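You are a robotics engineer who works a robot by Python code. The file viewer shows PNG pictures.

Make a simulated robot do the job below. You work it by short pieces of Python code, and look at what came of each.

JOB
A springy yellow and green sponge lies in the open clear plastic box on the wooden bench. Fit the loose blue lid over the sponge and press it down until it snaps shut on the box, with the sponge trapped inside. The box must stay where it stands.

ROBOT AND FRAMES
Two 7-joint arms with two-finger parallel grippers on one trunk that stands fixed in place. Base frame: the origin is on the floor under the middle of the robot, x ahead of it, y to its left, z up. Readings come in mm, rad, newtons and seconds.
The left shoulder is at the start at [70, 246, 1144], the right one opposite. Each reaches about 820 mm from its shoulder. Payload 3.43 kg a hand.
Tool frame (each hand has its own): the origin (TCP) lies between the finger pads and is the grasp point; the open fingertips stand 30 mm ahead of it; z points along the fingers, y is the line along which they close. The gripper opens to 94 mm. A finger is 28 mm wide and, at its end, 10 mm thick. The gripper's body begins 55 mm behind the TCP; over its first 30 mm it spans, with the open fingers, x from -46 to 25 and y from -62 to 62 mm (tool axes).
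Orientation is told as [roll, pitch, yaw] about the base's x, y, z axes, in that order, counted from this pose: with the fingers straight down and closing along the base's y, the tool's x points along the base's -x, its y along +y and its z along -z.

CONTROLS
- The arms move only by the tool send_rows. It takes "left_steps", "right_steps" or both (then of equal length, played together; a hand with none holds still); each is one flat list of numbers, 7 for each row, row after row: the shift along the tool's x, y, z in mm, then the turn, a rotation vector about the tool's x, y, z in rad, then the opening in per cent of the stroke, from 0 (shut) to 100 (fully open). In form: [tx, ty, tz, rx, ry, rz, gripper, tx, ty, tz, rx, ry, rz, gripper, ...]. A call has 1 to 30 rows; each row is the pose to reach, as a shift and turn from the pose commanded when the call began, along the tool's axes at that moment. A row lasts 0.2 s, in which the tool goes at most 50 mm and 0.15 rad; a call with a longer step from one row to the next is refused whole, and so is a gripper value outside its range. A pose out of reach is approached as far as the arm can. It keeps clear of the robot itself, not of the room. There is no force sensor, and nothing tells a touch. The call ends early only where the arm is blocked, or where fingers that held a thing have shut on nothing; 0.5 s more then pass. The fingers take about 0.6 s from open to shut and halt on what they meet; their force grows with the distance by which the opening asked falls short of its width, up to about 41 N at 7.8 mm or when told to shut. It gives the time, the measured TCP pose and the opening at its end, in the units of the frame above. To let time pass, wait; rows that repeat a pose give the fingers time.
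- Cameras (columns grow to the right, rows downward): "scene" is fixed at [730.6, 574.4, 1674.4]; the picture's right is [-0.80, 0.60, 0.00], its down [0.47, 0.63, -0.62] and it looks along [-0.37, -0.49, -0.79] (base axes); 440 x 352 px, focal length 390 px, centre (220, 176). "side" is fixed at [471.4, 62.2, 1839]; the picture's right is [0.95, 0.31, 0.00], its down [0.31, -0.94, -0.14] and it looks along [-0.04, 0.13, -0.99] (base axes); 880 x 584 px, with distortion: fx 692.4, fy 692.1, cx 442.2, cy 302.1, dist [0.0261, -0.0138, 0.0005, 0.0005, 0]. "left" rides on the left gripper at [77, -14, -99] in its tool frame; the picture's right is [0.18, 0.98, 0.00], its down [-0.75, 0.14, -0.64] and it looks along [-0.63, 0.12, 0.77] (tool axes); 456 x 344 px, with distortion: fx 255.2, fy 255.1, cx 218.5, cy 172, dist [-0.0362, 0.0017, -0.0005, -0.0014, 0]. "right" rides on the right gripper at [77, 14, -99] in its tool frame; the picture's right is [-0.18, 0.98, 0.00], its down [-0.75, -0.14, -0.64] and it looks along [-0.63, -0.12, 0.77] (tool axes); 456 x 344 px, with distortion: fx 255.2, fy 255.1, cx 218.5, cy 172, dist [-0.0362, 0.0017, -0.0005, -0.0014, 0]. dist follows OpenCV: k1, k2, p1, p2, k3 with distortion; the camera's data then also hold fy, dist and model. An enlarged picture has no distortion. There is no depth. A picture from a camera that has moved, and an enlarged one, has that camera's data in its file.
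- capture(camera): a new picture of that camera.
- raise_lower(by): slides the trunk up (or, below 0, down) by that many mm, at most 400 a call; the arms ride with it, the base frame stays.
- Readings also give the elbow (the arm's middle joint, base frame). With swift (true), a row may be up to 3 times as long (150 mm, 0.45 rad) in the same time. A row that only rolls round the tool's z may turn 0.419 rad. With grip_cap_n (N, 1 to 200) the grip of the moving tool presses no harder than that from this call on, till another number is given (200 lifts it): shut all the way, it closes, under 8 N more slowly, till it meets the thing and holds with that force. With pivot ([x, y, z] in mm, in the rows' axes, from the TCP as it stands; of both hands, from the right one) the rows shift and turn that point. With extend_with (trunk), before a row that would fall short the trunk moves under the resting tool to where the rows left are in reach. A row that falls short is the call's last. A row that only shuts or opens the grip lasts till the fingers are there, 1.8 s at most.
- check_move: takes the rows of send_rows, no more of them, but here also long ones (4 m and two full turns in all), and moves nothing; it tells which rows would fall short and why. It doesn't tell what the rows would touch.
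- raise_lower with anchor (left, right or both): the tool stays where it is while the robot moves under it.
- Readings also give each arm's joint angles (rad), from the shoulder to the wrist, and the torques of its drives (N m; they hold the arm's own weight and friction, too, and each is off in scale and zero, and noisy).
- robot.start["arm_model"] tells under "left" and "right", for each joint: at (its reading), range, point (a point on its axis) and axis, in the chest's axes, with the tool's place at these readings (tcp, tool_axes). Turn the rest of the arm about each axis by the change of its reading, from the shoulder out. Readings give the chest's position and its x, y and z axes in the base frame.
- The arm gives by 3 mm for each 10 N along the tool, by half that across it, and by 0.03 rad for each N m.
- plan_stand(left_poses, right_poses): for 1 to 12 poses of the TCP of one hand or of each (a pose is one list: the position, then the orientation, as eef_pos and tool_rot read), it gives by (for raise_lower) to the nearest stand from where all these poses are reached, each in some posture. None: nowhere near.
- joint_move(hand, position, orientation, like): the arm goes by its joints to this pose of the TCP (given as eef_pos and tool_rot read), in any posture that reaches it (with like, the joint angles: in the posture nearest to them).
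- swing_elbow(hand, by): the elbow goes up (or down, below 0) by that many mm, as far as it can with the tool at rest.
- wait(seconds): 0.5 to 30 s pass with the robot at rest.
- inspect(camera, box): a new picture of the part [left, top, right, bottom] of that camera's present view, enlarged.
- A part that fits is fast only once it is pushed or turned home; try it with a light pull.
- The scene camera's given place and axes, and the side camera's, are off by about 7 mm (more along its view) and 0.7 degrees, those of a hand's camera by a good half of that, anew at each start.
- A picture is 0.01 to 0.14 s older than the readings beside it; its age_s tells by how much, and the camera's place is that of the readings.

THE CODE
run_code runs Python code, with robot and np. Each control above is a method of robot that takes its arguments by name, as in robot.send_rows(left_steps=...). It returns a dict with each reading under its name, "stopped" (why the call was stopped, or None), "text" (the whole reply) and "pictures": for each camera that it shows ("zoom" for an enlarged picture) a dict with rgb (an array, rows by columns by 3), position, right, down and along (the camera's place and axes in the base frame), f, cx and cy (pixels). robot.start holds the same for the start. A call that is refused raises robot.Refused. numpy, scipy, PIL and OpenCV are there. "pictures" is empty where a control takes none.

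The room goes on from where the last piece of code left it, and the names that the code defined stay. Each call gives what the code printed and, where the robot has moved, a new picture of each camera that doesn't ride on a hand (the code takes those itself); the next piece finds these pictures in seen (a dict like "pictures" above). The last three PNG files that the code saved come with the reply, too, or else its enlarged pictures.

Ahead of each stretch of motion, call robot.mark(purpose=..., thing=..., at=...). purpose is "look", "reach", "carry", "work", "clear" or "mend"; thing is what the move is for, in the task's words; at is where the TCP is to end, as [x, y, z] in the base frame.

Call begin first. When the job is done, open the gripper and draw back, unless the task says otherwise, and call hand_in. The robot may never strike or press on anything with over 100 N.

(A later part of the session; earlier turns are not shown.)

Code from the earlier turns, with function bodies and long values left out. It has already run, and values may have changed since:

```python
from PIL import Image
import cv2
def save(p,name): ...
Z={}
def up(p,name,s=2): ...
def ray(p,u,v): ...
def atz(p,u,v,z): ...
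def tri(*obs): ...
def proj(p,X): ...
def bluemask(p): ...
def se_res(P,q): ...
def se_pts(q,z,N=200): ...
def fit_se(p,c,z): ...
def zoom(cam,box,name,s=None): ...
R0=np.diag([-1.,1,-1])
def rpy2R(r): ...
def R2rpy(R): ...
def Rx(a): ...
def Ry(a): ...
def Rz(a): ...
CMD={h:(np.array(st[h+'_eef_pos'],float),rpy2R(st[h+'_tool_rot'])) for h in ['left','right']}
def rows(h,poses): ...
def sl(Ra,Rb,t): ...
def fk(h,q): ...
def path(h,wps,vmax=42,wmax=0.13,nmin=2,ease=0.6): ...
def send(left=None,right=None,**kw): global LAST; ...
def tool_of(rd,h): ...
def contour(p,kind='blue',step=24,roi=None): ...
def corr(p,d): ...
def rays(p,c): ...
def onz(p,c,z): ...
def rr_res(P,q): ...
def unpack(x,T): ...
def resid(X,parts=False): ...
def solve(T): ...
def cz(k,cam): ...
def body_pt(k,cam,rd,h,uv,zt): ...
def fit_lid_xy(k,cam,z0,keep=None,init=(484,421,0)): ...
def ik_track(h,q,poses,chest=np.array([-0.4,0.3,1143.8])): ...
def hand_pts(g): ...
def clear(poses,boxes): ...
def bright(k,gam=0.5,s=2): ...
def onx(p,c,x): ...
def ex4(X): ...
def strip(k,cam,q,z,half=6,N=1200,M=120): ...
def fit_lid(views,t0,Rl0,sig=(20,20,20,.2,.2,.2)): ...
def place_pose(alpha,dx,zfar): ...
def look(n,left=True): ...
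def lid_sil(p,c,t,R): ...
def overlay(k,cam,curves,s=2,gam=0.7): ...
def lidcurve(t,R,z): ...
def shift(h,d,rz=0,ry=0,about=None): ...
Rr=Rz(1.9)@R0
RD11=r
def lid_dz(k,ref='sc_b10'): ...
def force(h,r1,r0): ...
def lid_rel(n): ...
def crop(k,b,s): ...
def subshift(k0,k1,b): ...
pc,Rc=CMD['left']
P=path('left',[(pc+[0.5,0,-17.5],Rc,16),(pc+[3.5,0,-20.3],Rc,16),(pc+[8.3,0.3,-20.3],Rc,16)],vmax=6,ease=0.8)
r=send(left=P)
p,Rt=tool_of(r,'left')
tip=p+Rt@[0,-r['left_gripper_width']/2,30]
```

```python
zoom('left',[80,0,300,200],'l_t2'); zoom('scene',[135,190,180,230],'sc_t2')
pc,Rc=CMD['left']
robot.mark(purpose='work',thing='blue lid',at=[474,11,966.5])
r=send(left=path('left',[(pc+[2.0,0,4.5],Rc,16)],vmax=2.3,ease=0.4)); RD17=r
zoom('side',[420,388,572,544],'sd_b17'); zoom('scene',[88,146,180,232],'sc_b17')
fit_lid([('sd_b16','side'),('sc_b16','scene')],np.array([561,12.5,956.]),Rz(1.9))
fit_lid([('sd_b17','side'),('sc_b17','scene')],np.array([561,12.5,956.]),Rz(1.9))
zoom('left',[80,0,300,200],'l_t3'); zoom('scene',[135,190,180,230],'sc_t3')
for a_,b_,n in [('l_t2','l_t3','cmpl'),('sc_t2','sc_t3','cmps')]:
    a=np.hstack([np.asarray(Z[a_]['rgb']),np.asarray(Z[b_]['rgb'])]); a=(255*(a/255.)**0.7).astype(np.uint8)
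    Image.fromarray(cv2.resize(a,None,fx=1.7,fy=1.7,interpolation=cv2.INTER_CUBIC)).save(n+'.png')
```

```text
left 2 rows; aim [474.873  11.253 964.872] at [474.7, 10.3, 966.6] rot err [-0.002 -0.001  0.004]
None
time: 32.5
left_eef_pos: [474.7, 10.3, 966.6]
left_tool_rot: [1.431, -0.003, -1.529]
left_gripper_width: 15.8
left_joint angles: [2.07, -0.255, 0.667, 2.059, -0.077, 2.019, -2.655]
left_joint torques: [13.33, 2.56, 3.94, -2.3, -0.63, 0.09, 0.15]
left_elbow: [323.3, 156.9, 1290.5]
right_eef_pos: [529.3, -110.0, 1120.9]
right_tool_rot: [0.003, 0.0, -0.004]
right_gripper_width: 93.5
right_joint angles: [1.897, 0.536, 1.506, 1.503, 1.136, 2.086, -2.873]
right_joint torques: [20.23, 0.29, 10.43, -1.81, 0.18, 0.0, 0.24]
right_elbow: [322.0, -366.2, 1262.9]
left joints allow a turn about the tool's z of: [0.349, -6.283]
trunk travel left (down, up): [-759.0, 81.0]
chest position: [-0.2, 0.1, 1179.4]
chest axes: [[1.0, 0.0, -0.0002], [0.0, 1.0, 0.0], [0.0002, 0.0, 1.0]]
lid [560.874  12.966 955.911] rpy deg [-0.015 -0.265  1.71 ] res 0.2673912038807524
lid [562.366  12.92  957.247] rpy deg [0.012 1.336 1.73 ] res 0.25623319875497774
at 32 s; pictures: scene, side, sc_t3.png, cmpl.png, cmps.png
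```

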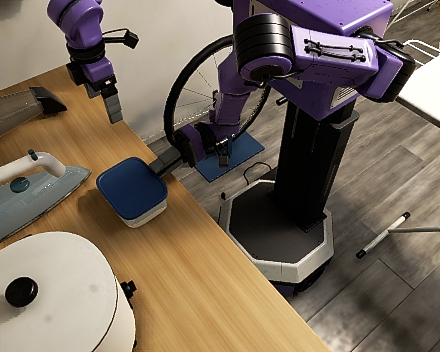

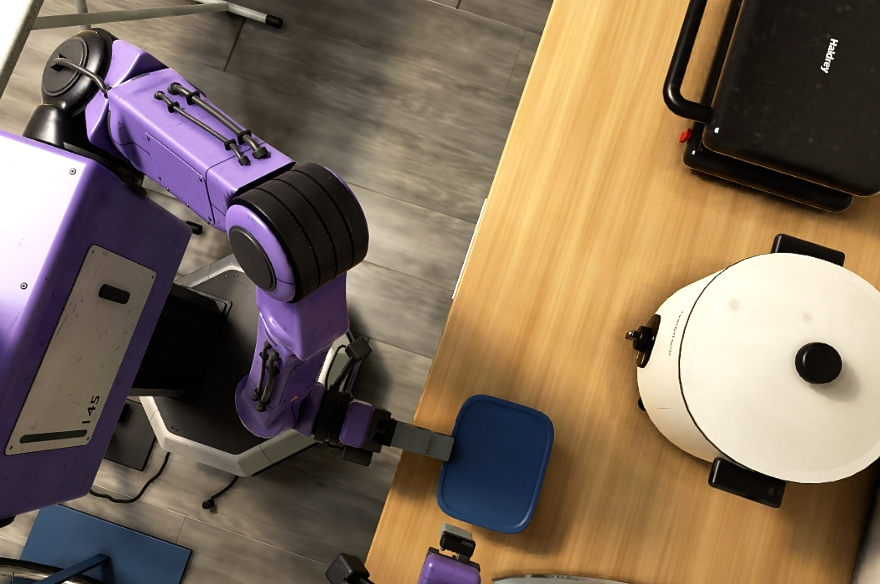

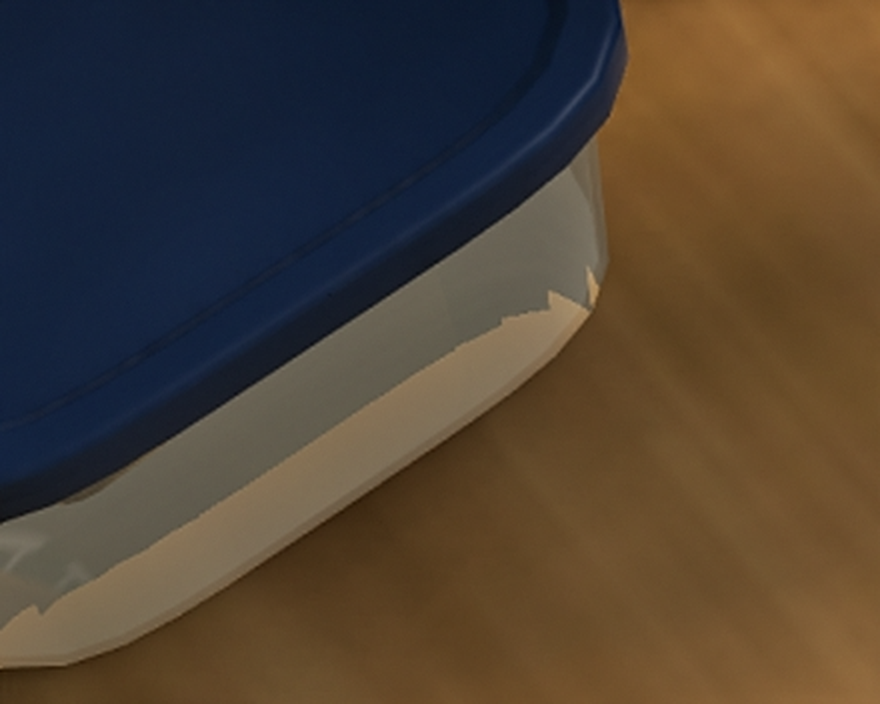

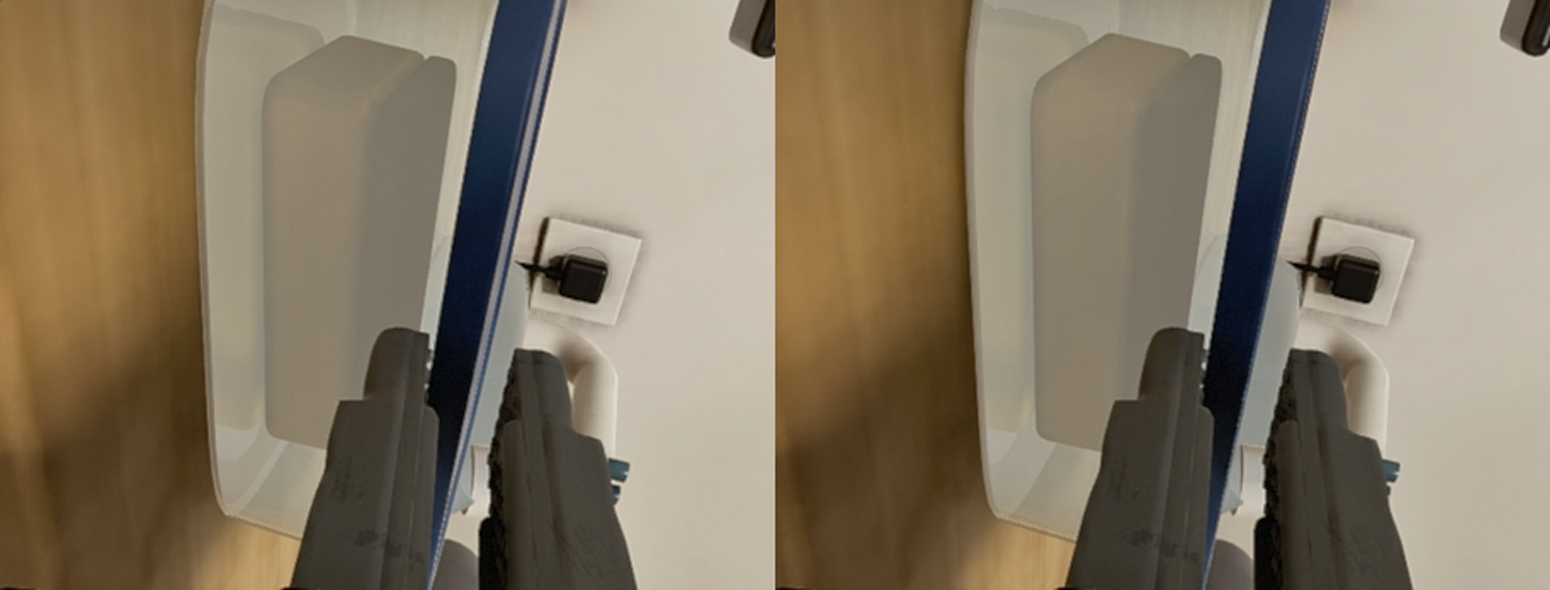

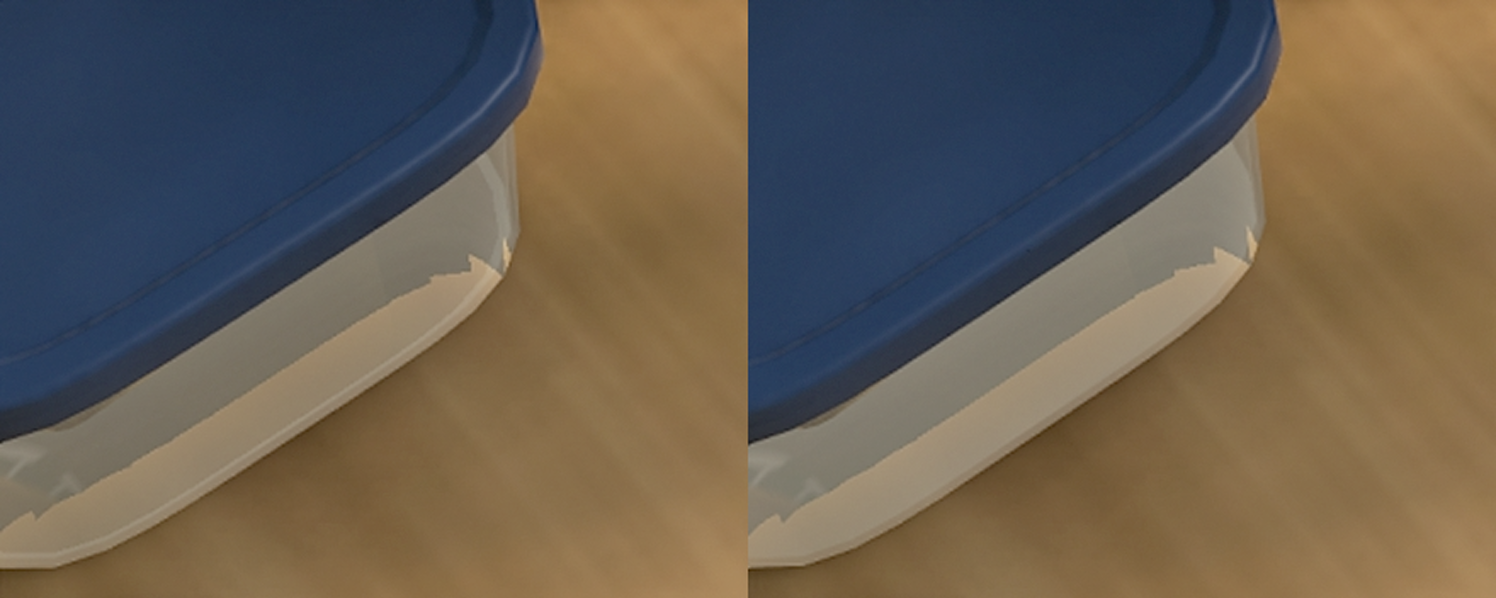

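```python
pc,Rc=CMD['left']
P1=[(pc+[-1.0,0,-2.2],Rc,16),(pc+[-2.6,0,-5.3],Rc,16),(pc+[-8,0,-5.6],Rc,16),(pc+[-16,4,-4],Rc,16)]
sv=CMD['left']; CMD['left']=(P1[-1][0],Rc)
Re=Rz(-15)@Ry(8)@Rc
P2=path('left',[([450,60,980],sl(Rc,Re,.25),35),([435,170,1005],Re,100)],vmax=28,ease=0.7); CMD['left']=sv
P=P1+P2
print(clear(P,[((447,-600,0),(1200,1200,903))]).round(0),clear(P,[((498,-66,900),(624,91,962))]).round(0))
t_=robot.check_move(left_steps=rows('left',P))['text']; print(t_)
if t_.startswith('every'):
    robot.mark(purpose='clear',thing='blue lid',at=[435,170,1005])
    r=send(left=P)
    zoom('side',[420,388,572,544],'sd_b18'); zoom('scene',[88,146,180,232],'sc_b18'); print(lid_rel('18'))
    fit_lid([('sd_b18','side'),('sc_b18','scene')],np.array([561,12.5,956.]),Rz(1.9))
    Z['left18']=robot.capture(camera='left')['pictures']['left']; up(Z['left18'],'left18.png')
```

```text
[34. 31. 31. 32. 36. 41. 44. 45. 45. 42. 39.] [ 0.  0.  1.  8. 13. 18. 24. 33. 48. 68. 80.]
left hand would fall short: row 9, 10, 11 (row 9: joint 4 at its end (1 is at the shoulder); short by 14.0 mm and 0.035 rad; the last pose is in reach with the trunk moved by 50.0 mm; with extend_with the robot looks for a place from which the rows are in reach)
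at 32 s; pictures: scene, side
```

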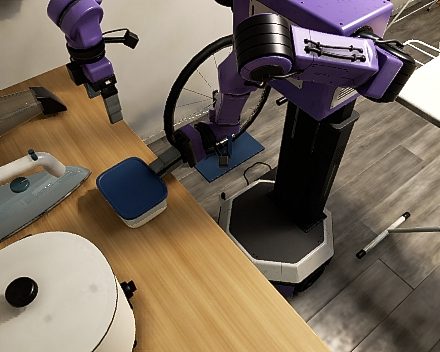

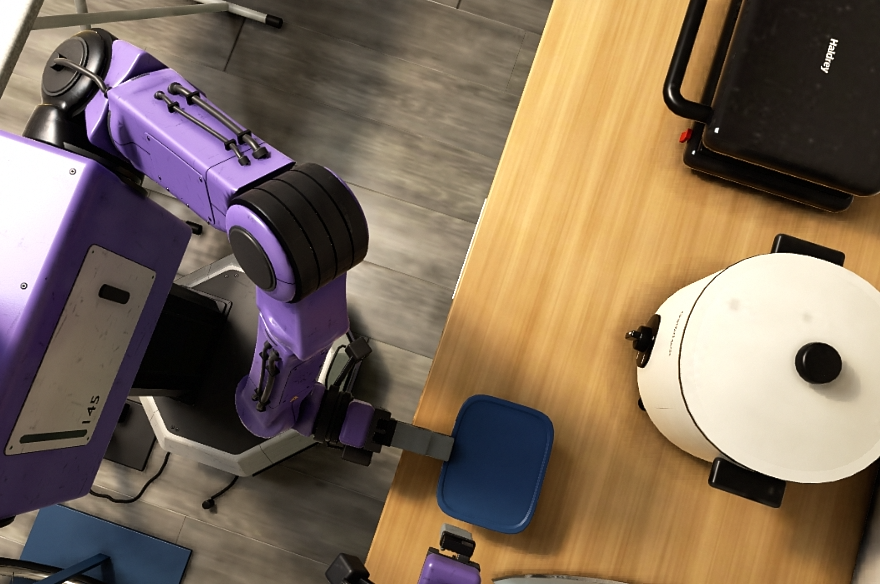

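```python
ok=False
for end,Re in [([470,200,990],Rz(-15)@Rc),([480,200,990],Rz(-20)@Rc),([490,210,990],Rz(-20)@Rc)]:
    sv=CMD['left']; CMD['left']=(P1[-1][0],Rc)
    P2=path('left',[([456,65,975],sl(Rc,Re,.25),30),(end,Re,100)],vmax=28,ease=0.7); CMD['left']=sv
    P=P1+P2; t_=robot.check_move(left_steps=rows('left',P))['text']; print(end,t_)
    if t_.startswith('every'): ok=True; break
cl=clear(P,[((447,-600,0),(1200,1200,903))]); print(cl.round(0),clear(P,[((498,-66,900),(624,91,962))]).round(0))
if ok and cl.min()>15:
    robot.mark(purpose='clear',thing='blue lid',at=end)
    r=send(left=P)
    zoom('side',[420,388,572,544],'sd_b18'); zoom('scene',[88,146,180,232],'sc_b18'); print(lid_rel('18'))
    fit_lid([('sd_b18','side'),('sc_b18','scene')],np.array([561,12.5,956.]),Rz(1.9))
    Z['left18']=robot.capture(camera='left')['pictures']['left']; up(Z['left18'],'left18.png')
```

```text
[470, 200, 990] every row is in reach
[34. 31. 31. 32. 35. 39. 40. 39. 36. 32. 26. 22.] [ 0.  0.  1.  8. 12. 13. 14. 15. 32. 58. 78. 91.]
left 12 rows; aim [470. 200. 990.] at [469.5, 202.3, 992.8] rot err [-0.005  0.004 -0.003]
None
time: 35.3
left_eef_pos: [469.5, 202.3, 992.8]
left_tool_rot: [1.427, -0.007, -1.798]
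left_gripper_width: 93.5
left_joint angles: [2.32, -0.019, 0.005, 2.457, -0.822, 1.902, -2.197]
left_joint torques: [12.58, -0.4, -0.7, -0.31, -0.22, 0.32, 0.23]
left_elbow: [302.6, 239.5, 1353.4]
right_eef_pos: [529.3, -109.8, 1120.7]
right_tool_rot: [0.001, 0.0, -0.004]
right_gripper_width: 93.5
right_joint angles: [1.897, 0.536, 1.508, 1.503, 1.136, 2.086, -2.873]
right_joint torques: [20.83, -0.24, 10.55, -2.27, 0.2, 0.12, 0.19]
right_elbow: [322.0, -366.2, 1262.9]
left joints allow a turn about the tool's z of: [0.698, -6.109]
trunk travel left (down, up): [-759.0, 81.0]
chest position: [-0.3, 0.3, 1179.5]
chest axes: [[1.0, 0.0, -0.0002], [0.0, 1.0, -0.0002], [0.0002, 0.0002, 1.0]]
(array([560.003,  13.074, 956.499,   1.273]), array([-0.843,  0.193, -0.813, -0.301]))
lid [560.069  12.898 956.591] rpy deg [-0.14  -1.691  1.629] res 0.16117143514998067
at 35 s; pictures: scene, side, sd_b18.png, sc_b18.png, left18.png
```

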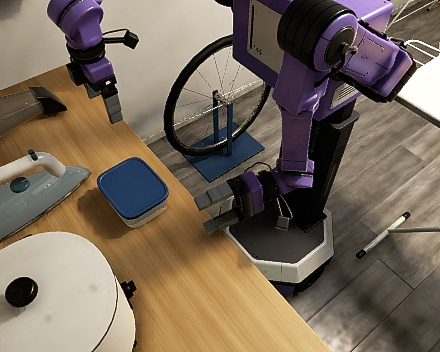

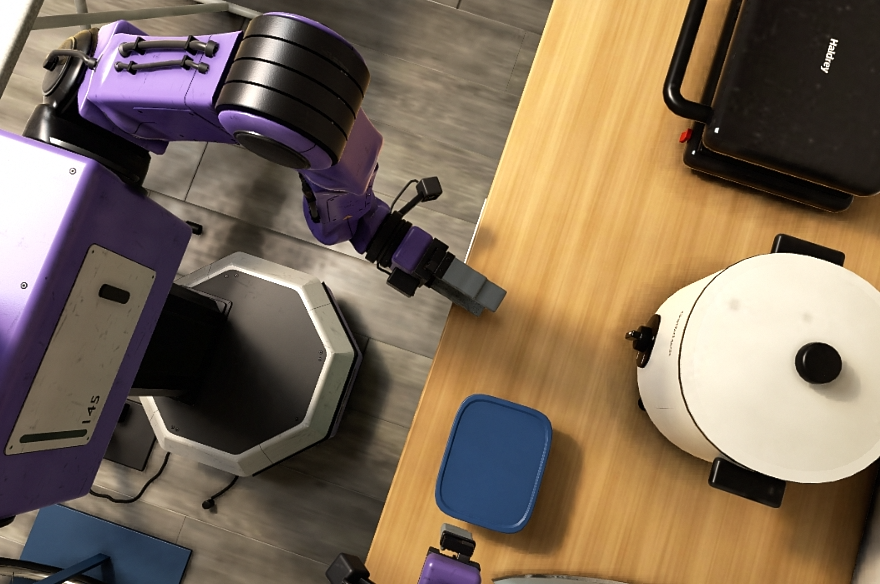

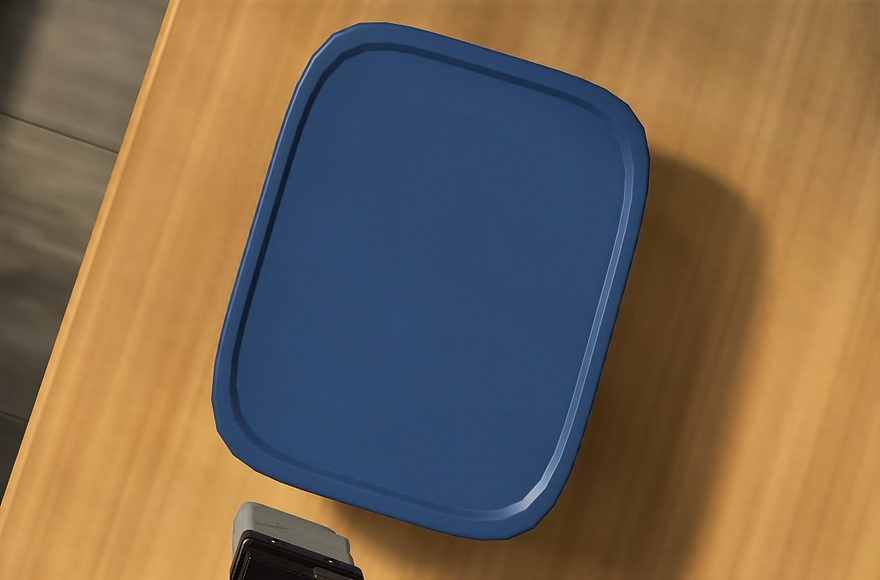

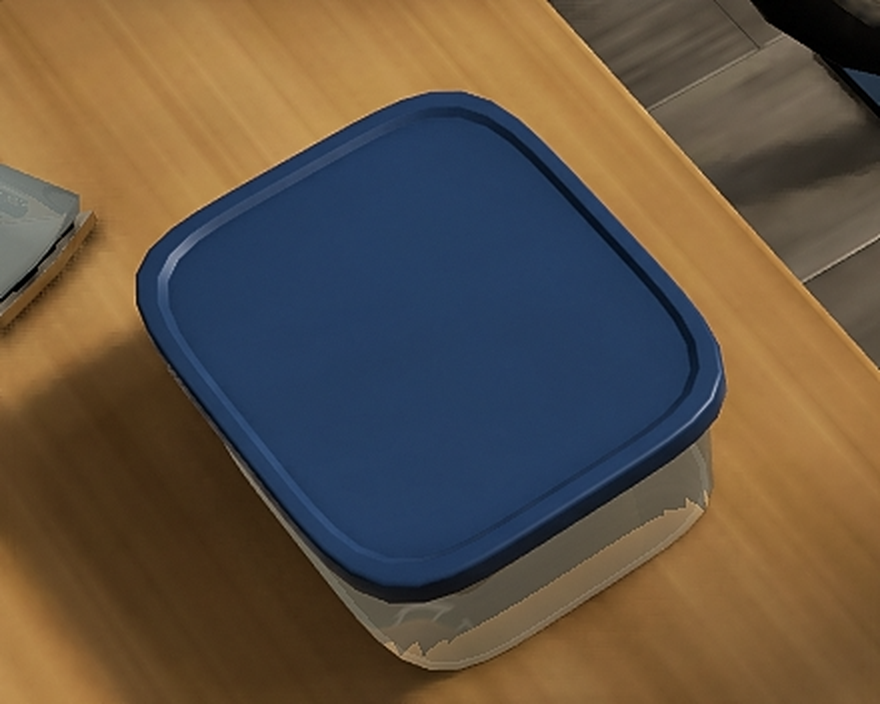

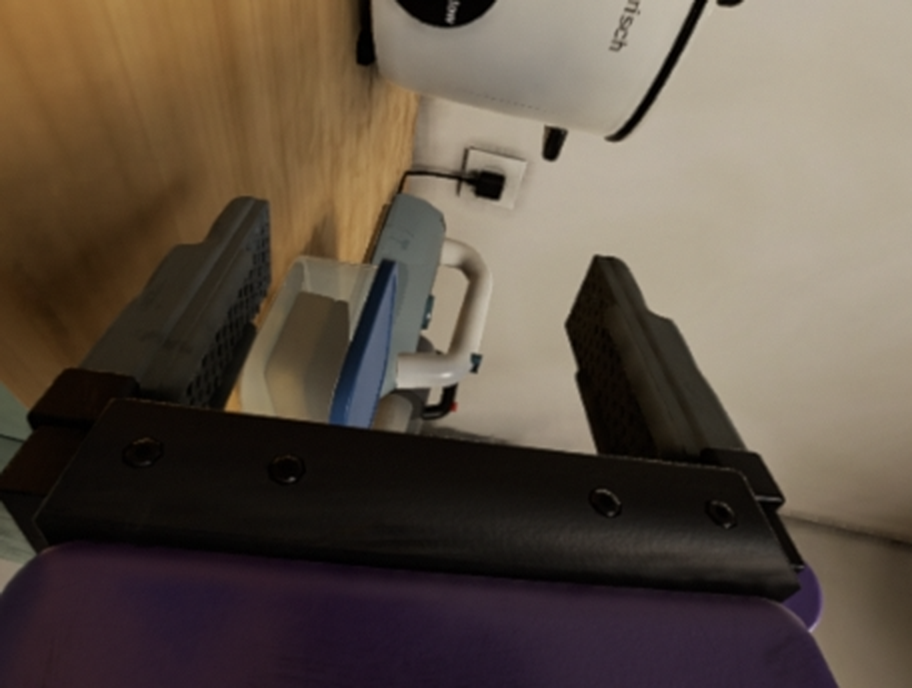

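```python
def redshift(k0,k1,b):
    g=[]
    for k in (k0,k1):
        a=crop(k,b,4).astype(np.float32); g.append(a[...,0]-0.45*a[...,2])
    M=np.eye(2,3,dtype=np.float32); _,M=cv2.findTransformECC(g[0],g[1],M,cv2.MOTION_TRANSLATION); return M[:,2]/4
for nm,b in [('lid -x-y',(195,36,255,62)),('lid +x-y',(58,120,85,175)),('lid +x+y',(170,285,225,308)),('lid -x+y',(345,165,372,215)),('foot far',(190,318,260,342)),('foot near',(325,235,362,275))]:
    print(nm,'vs pressed',redshift('sc_b15','sc_b18',b),'vs unpressed',redshift('sc_b10','sc_b18',b))
zoom('left',[105,115,225,215],'l_end'); bright('l_end',0.7)
```

```text
lid -x-y vs pressed [ 1.032 -0.46 ] vs unpressed [1.729 0.987]
lid +x-y vs pressed [ 1.006 -0.752] vs unpressed [1.915 0.609]
lid +x+y vs pressed [ 0.804 -0.513] vs unpressed [1.653 0.753]
lid -x+y vs pressed [ 0.857 -0.409] vs unpressed [1.461 0.976]
foot far vs pressed [ 0.306 -0.875] vs unpressed [ 0.708 -0.738]
foot near vs pressed [0.228 0.974] vs unpressed [ 1.083 -1.472]
at 35 s; pictures: l_end.png
```

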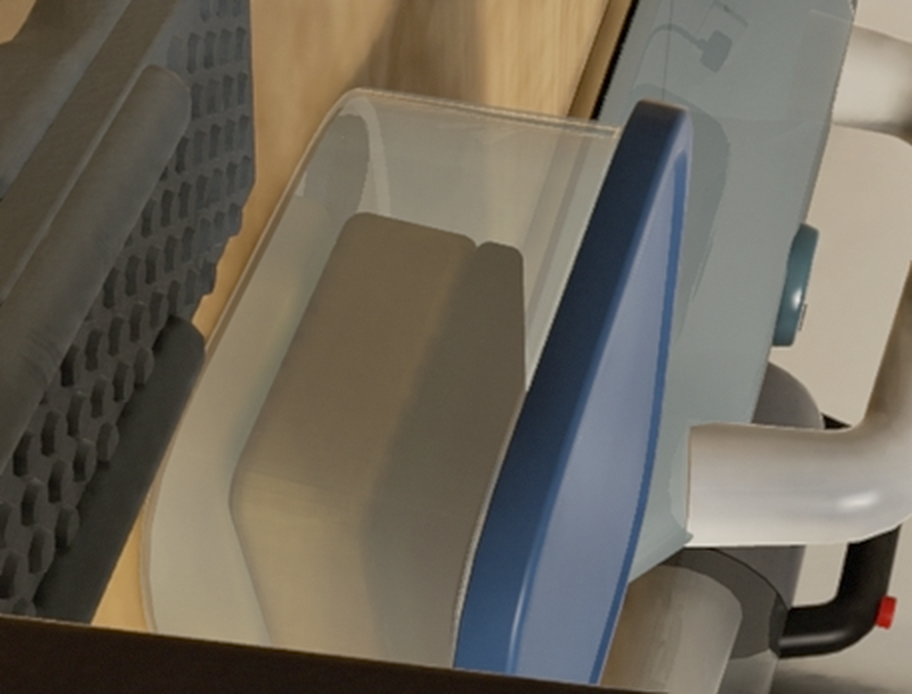

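Request:
hand_in()

```text
Handed in.
```

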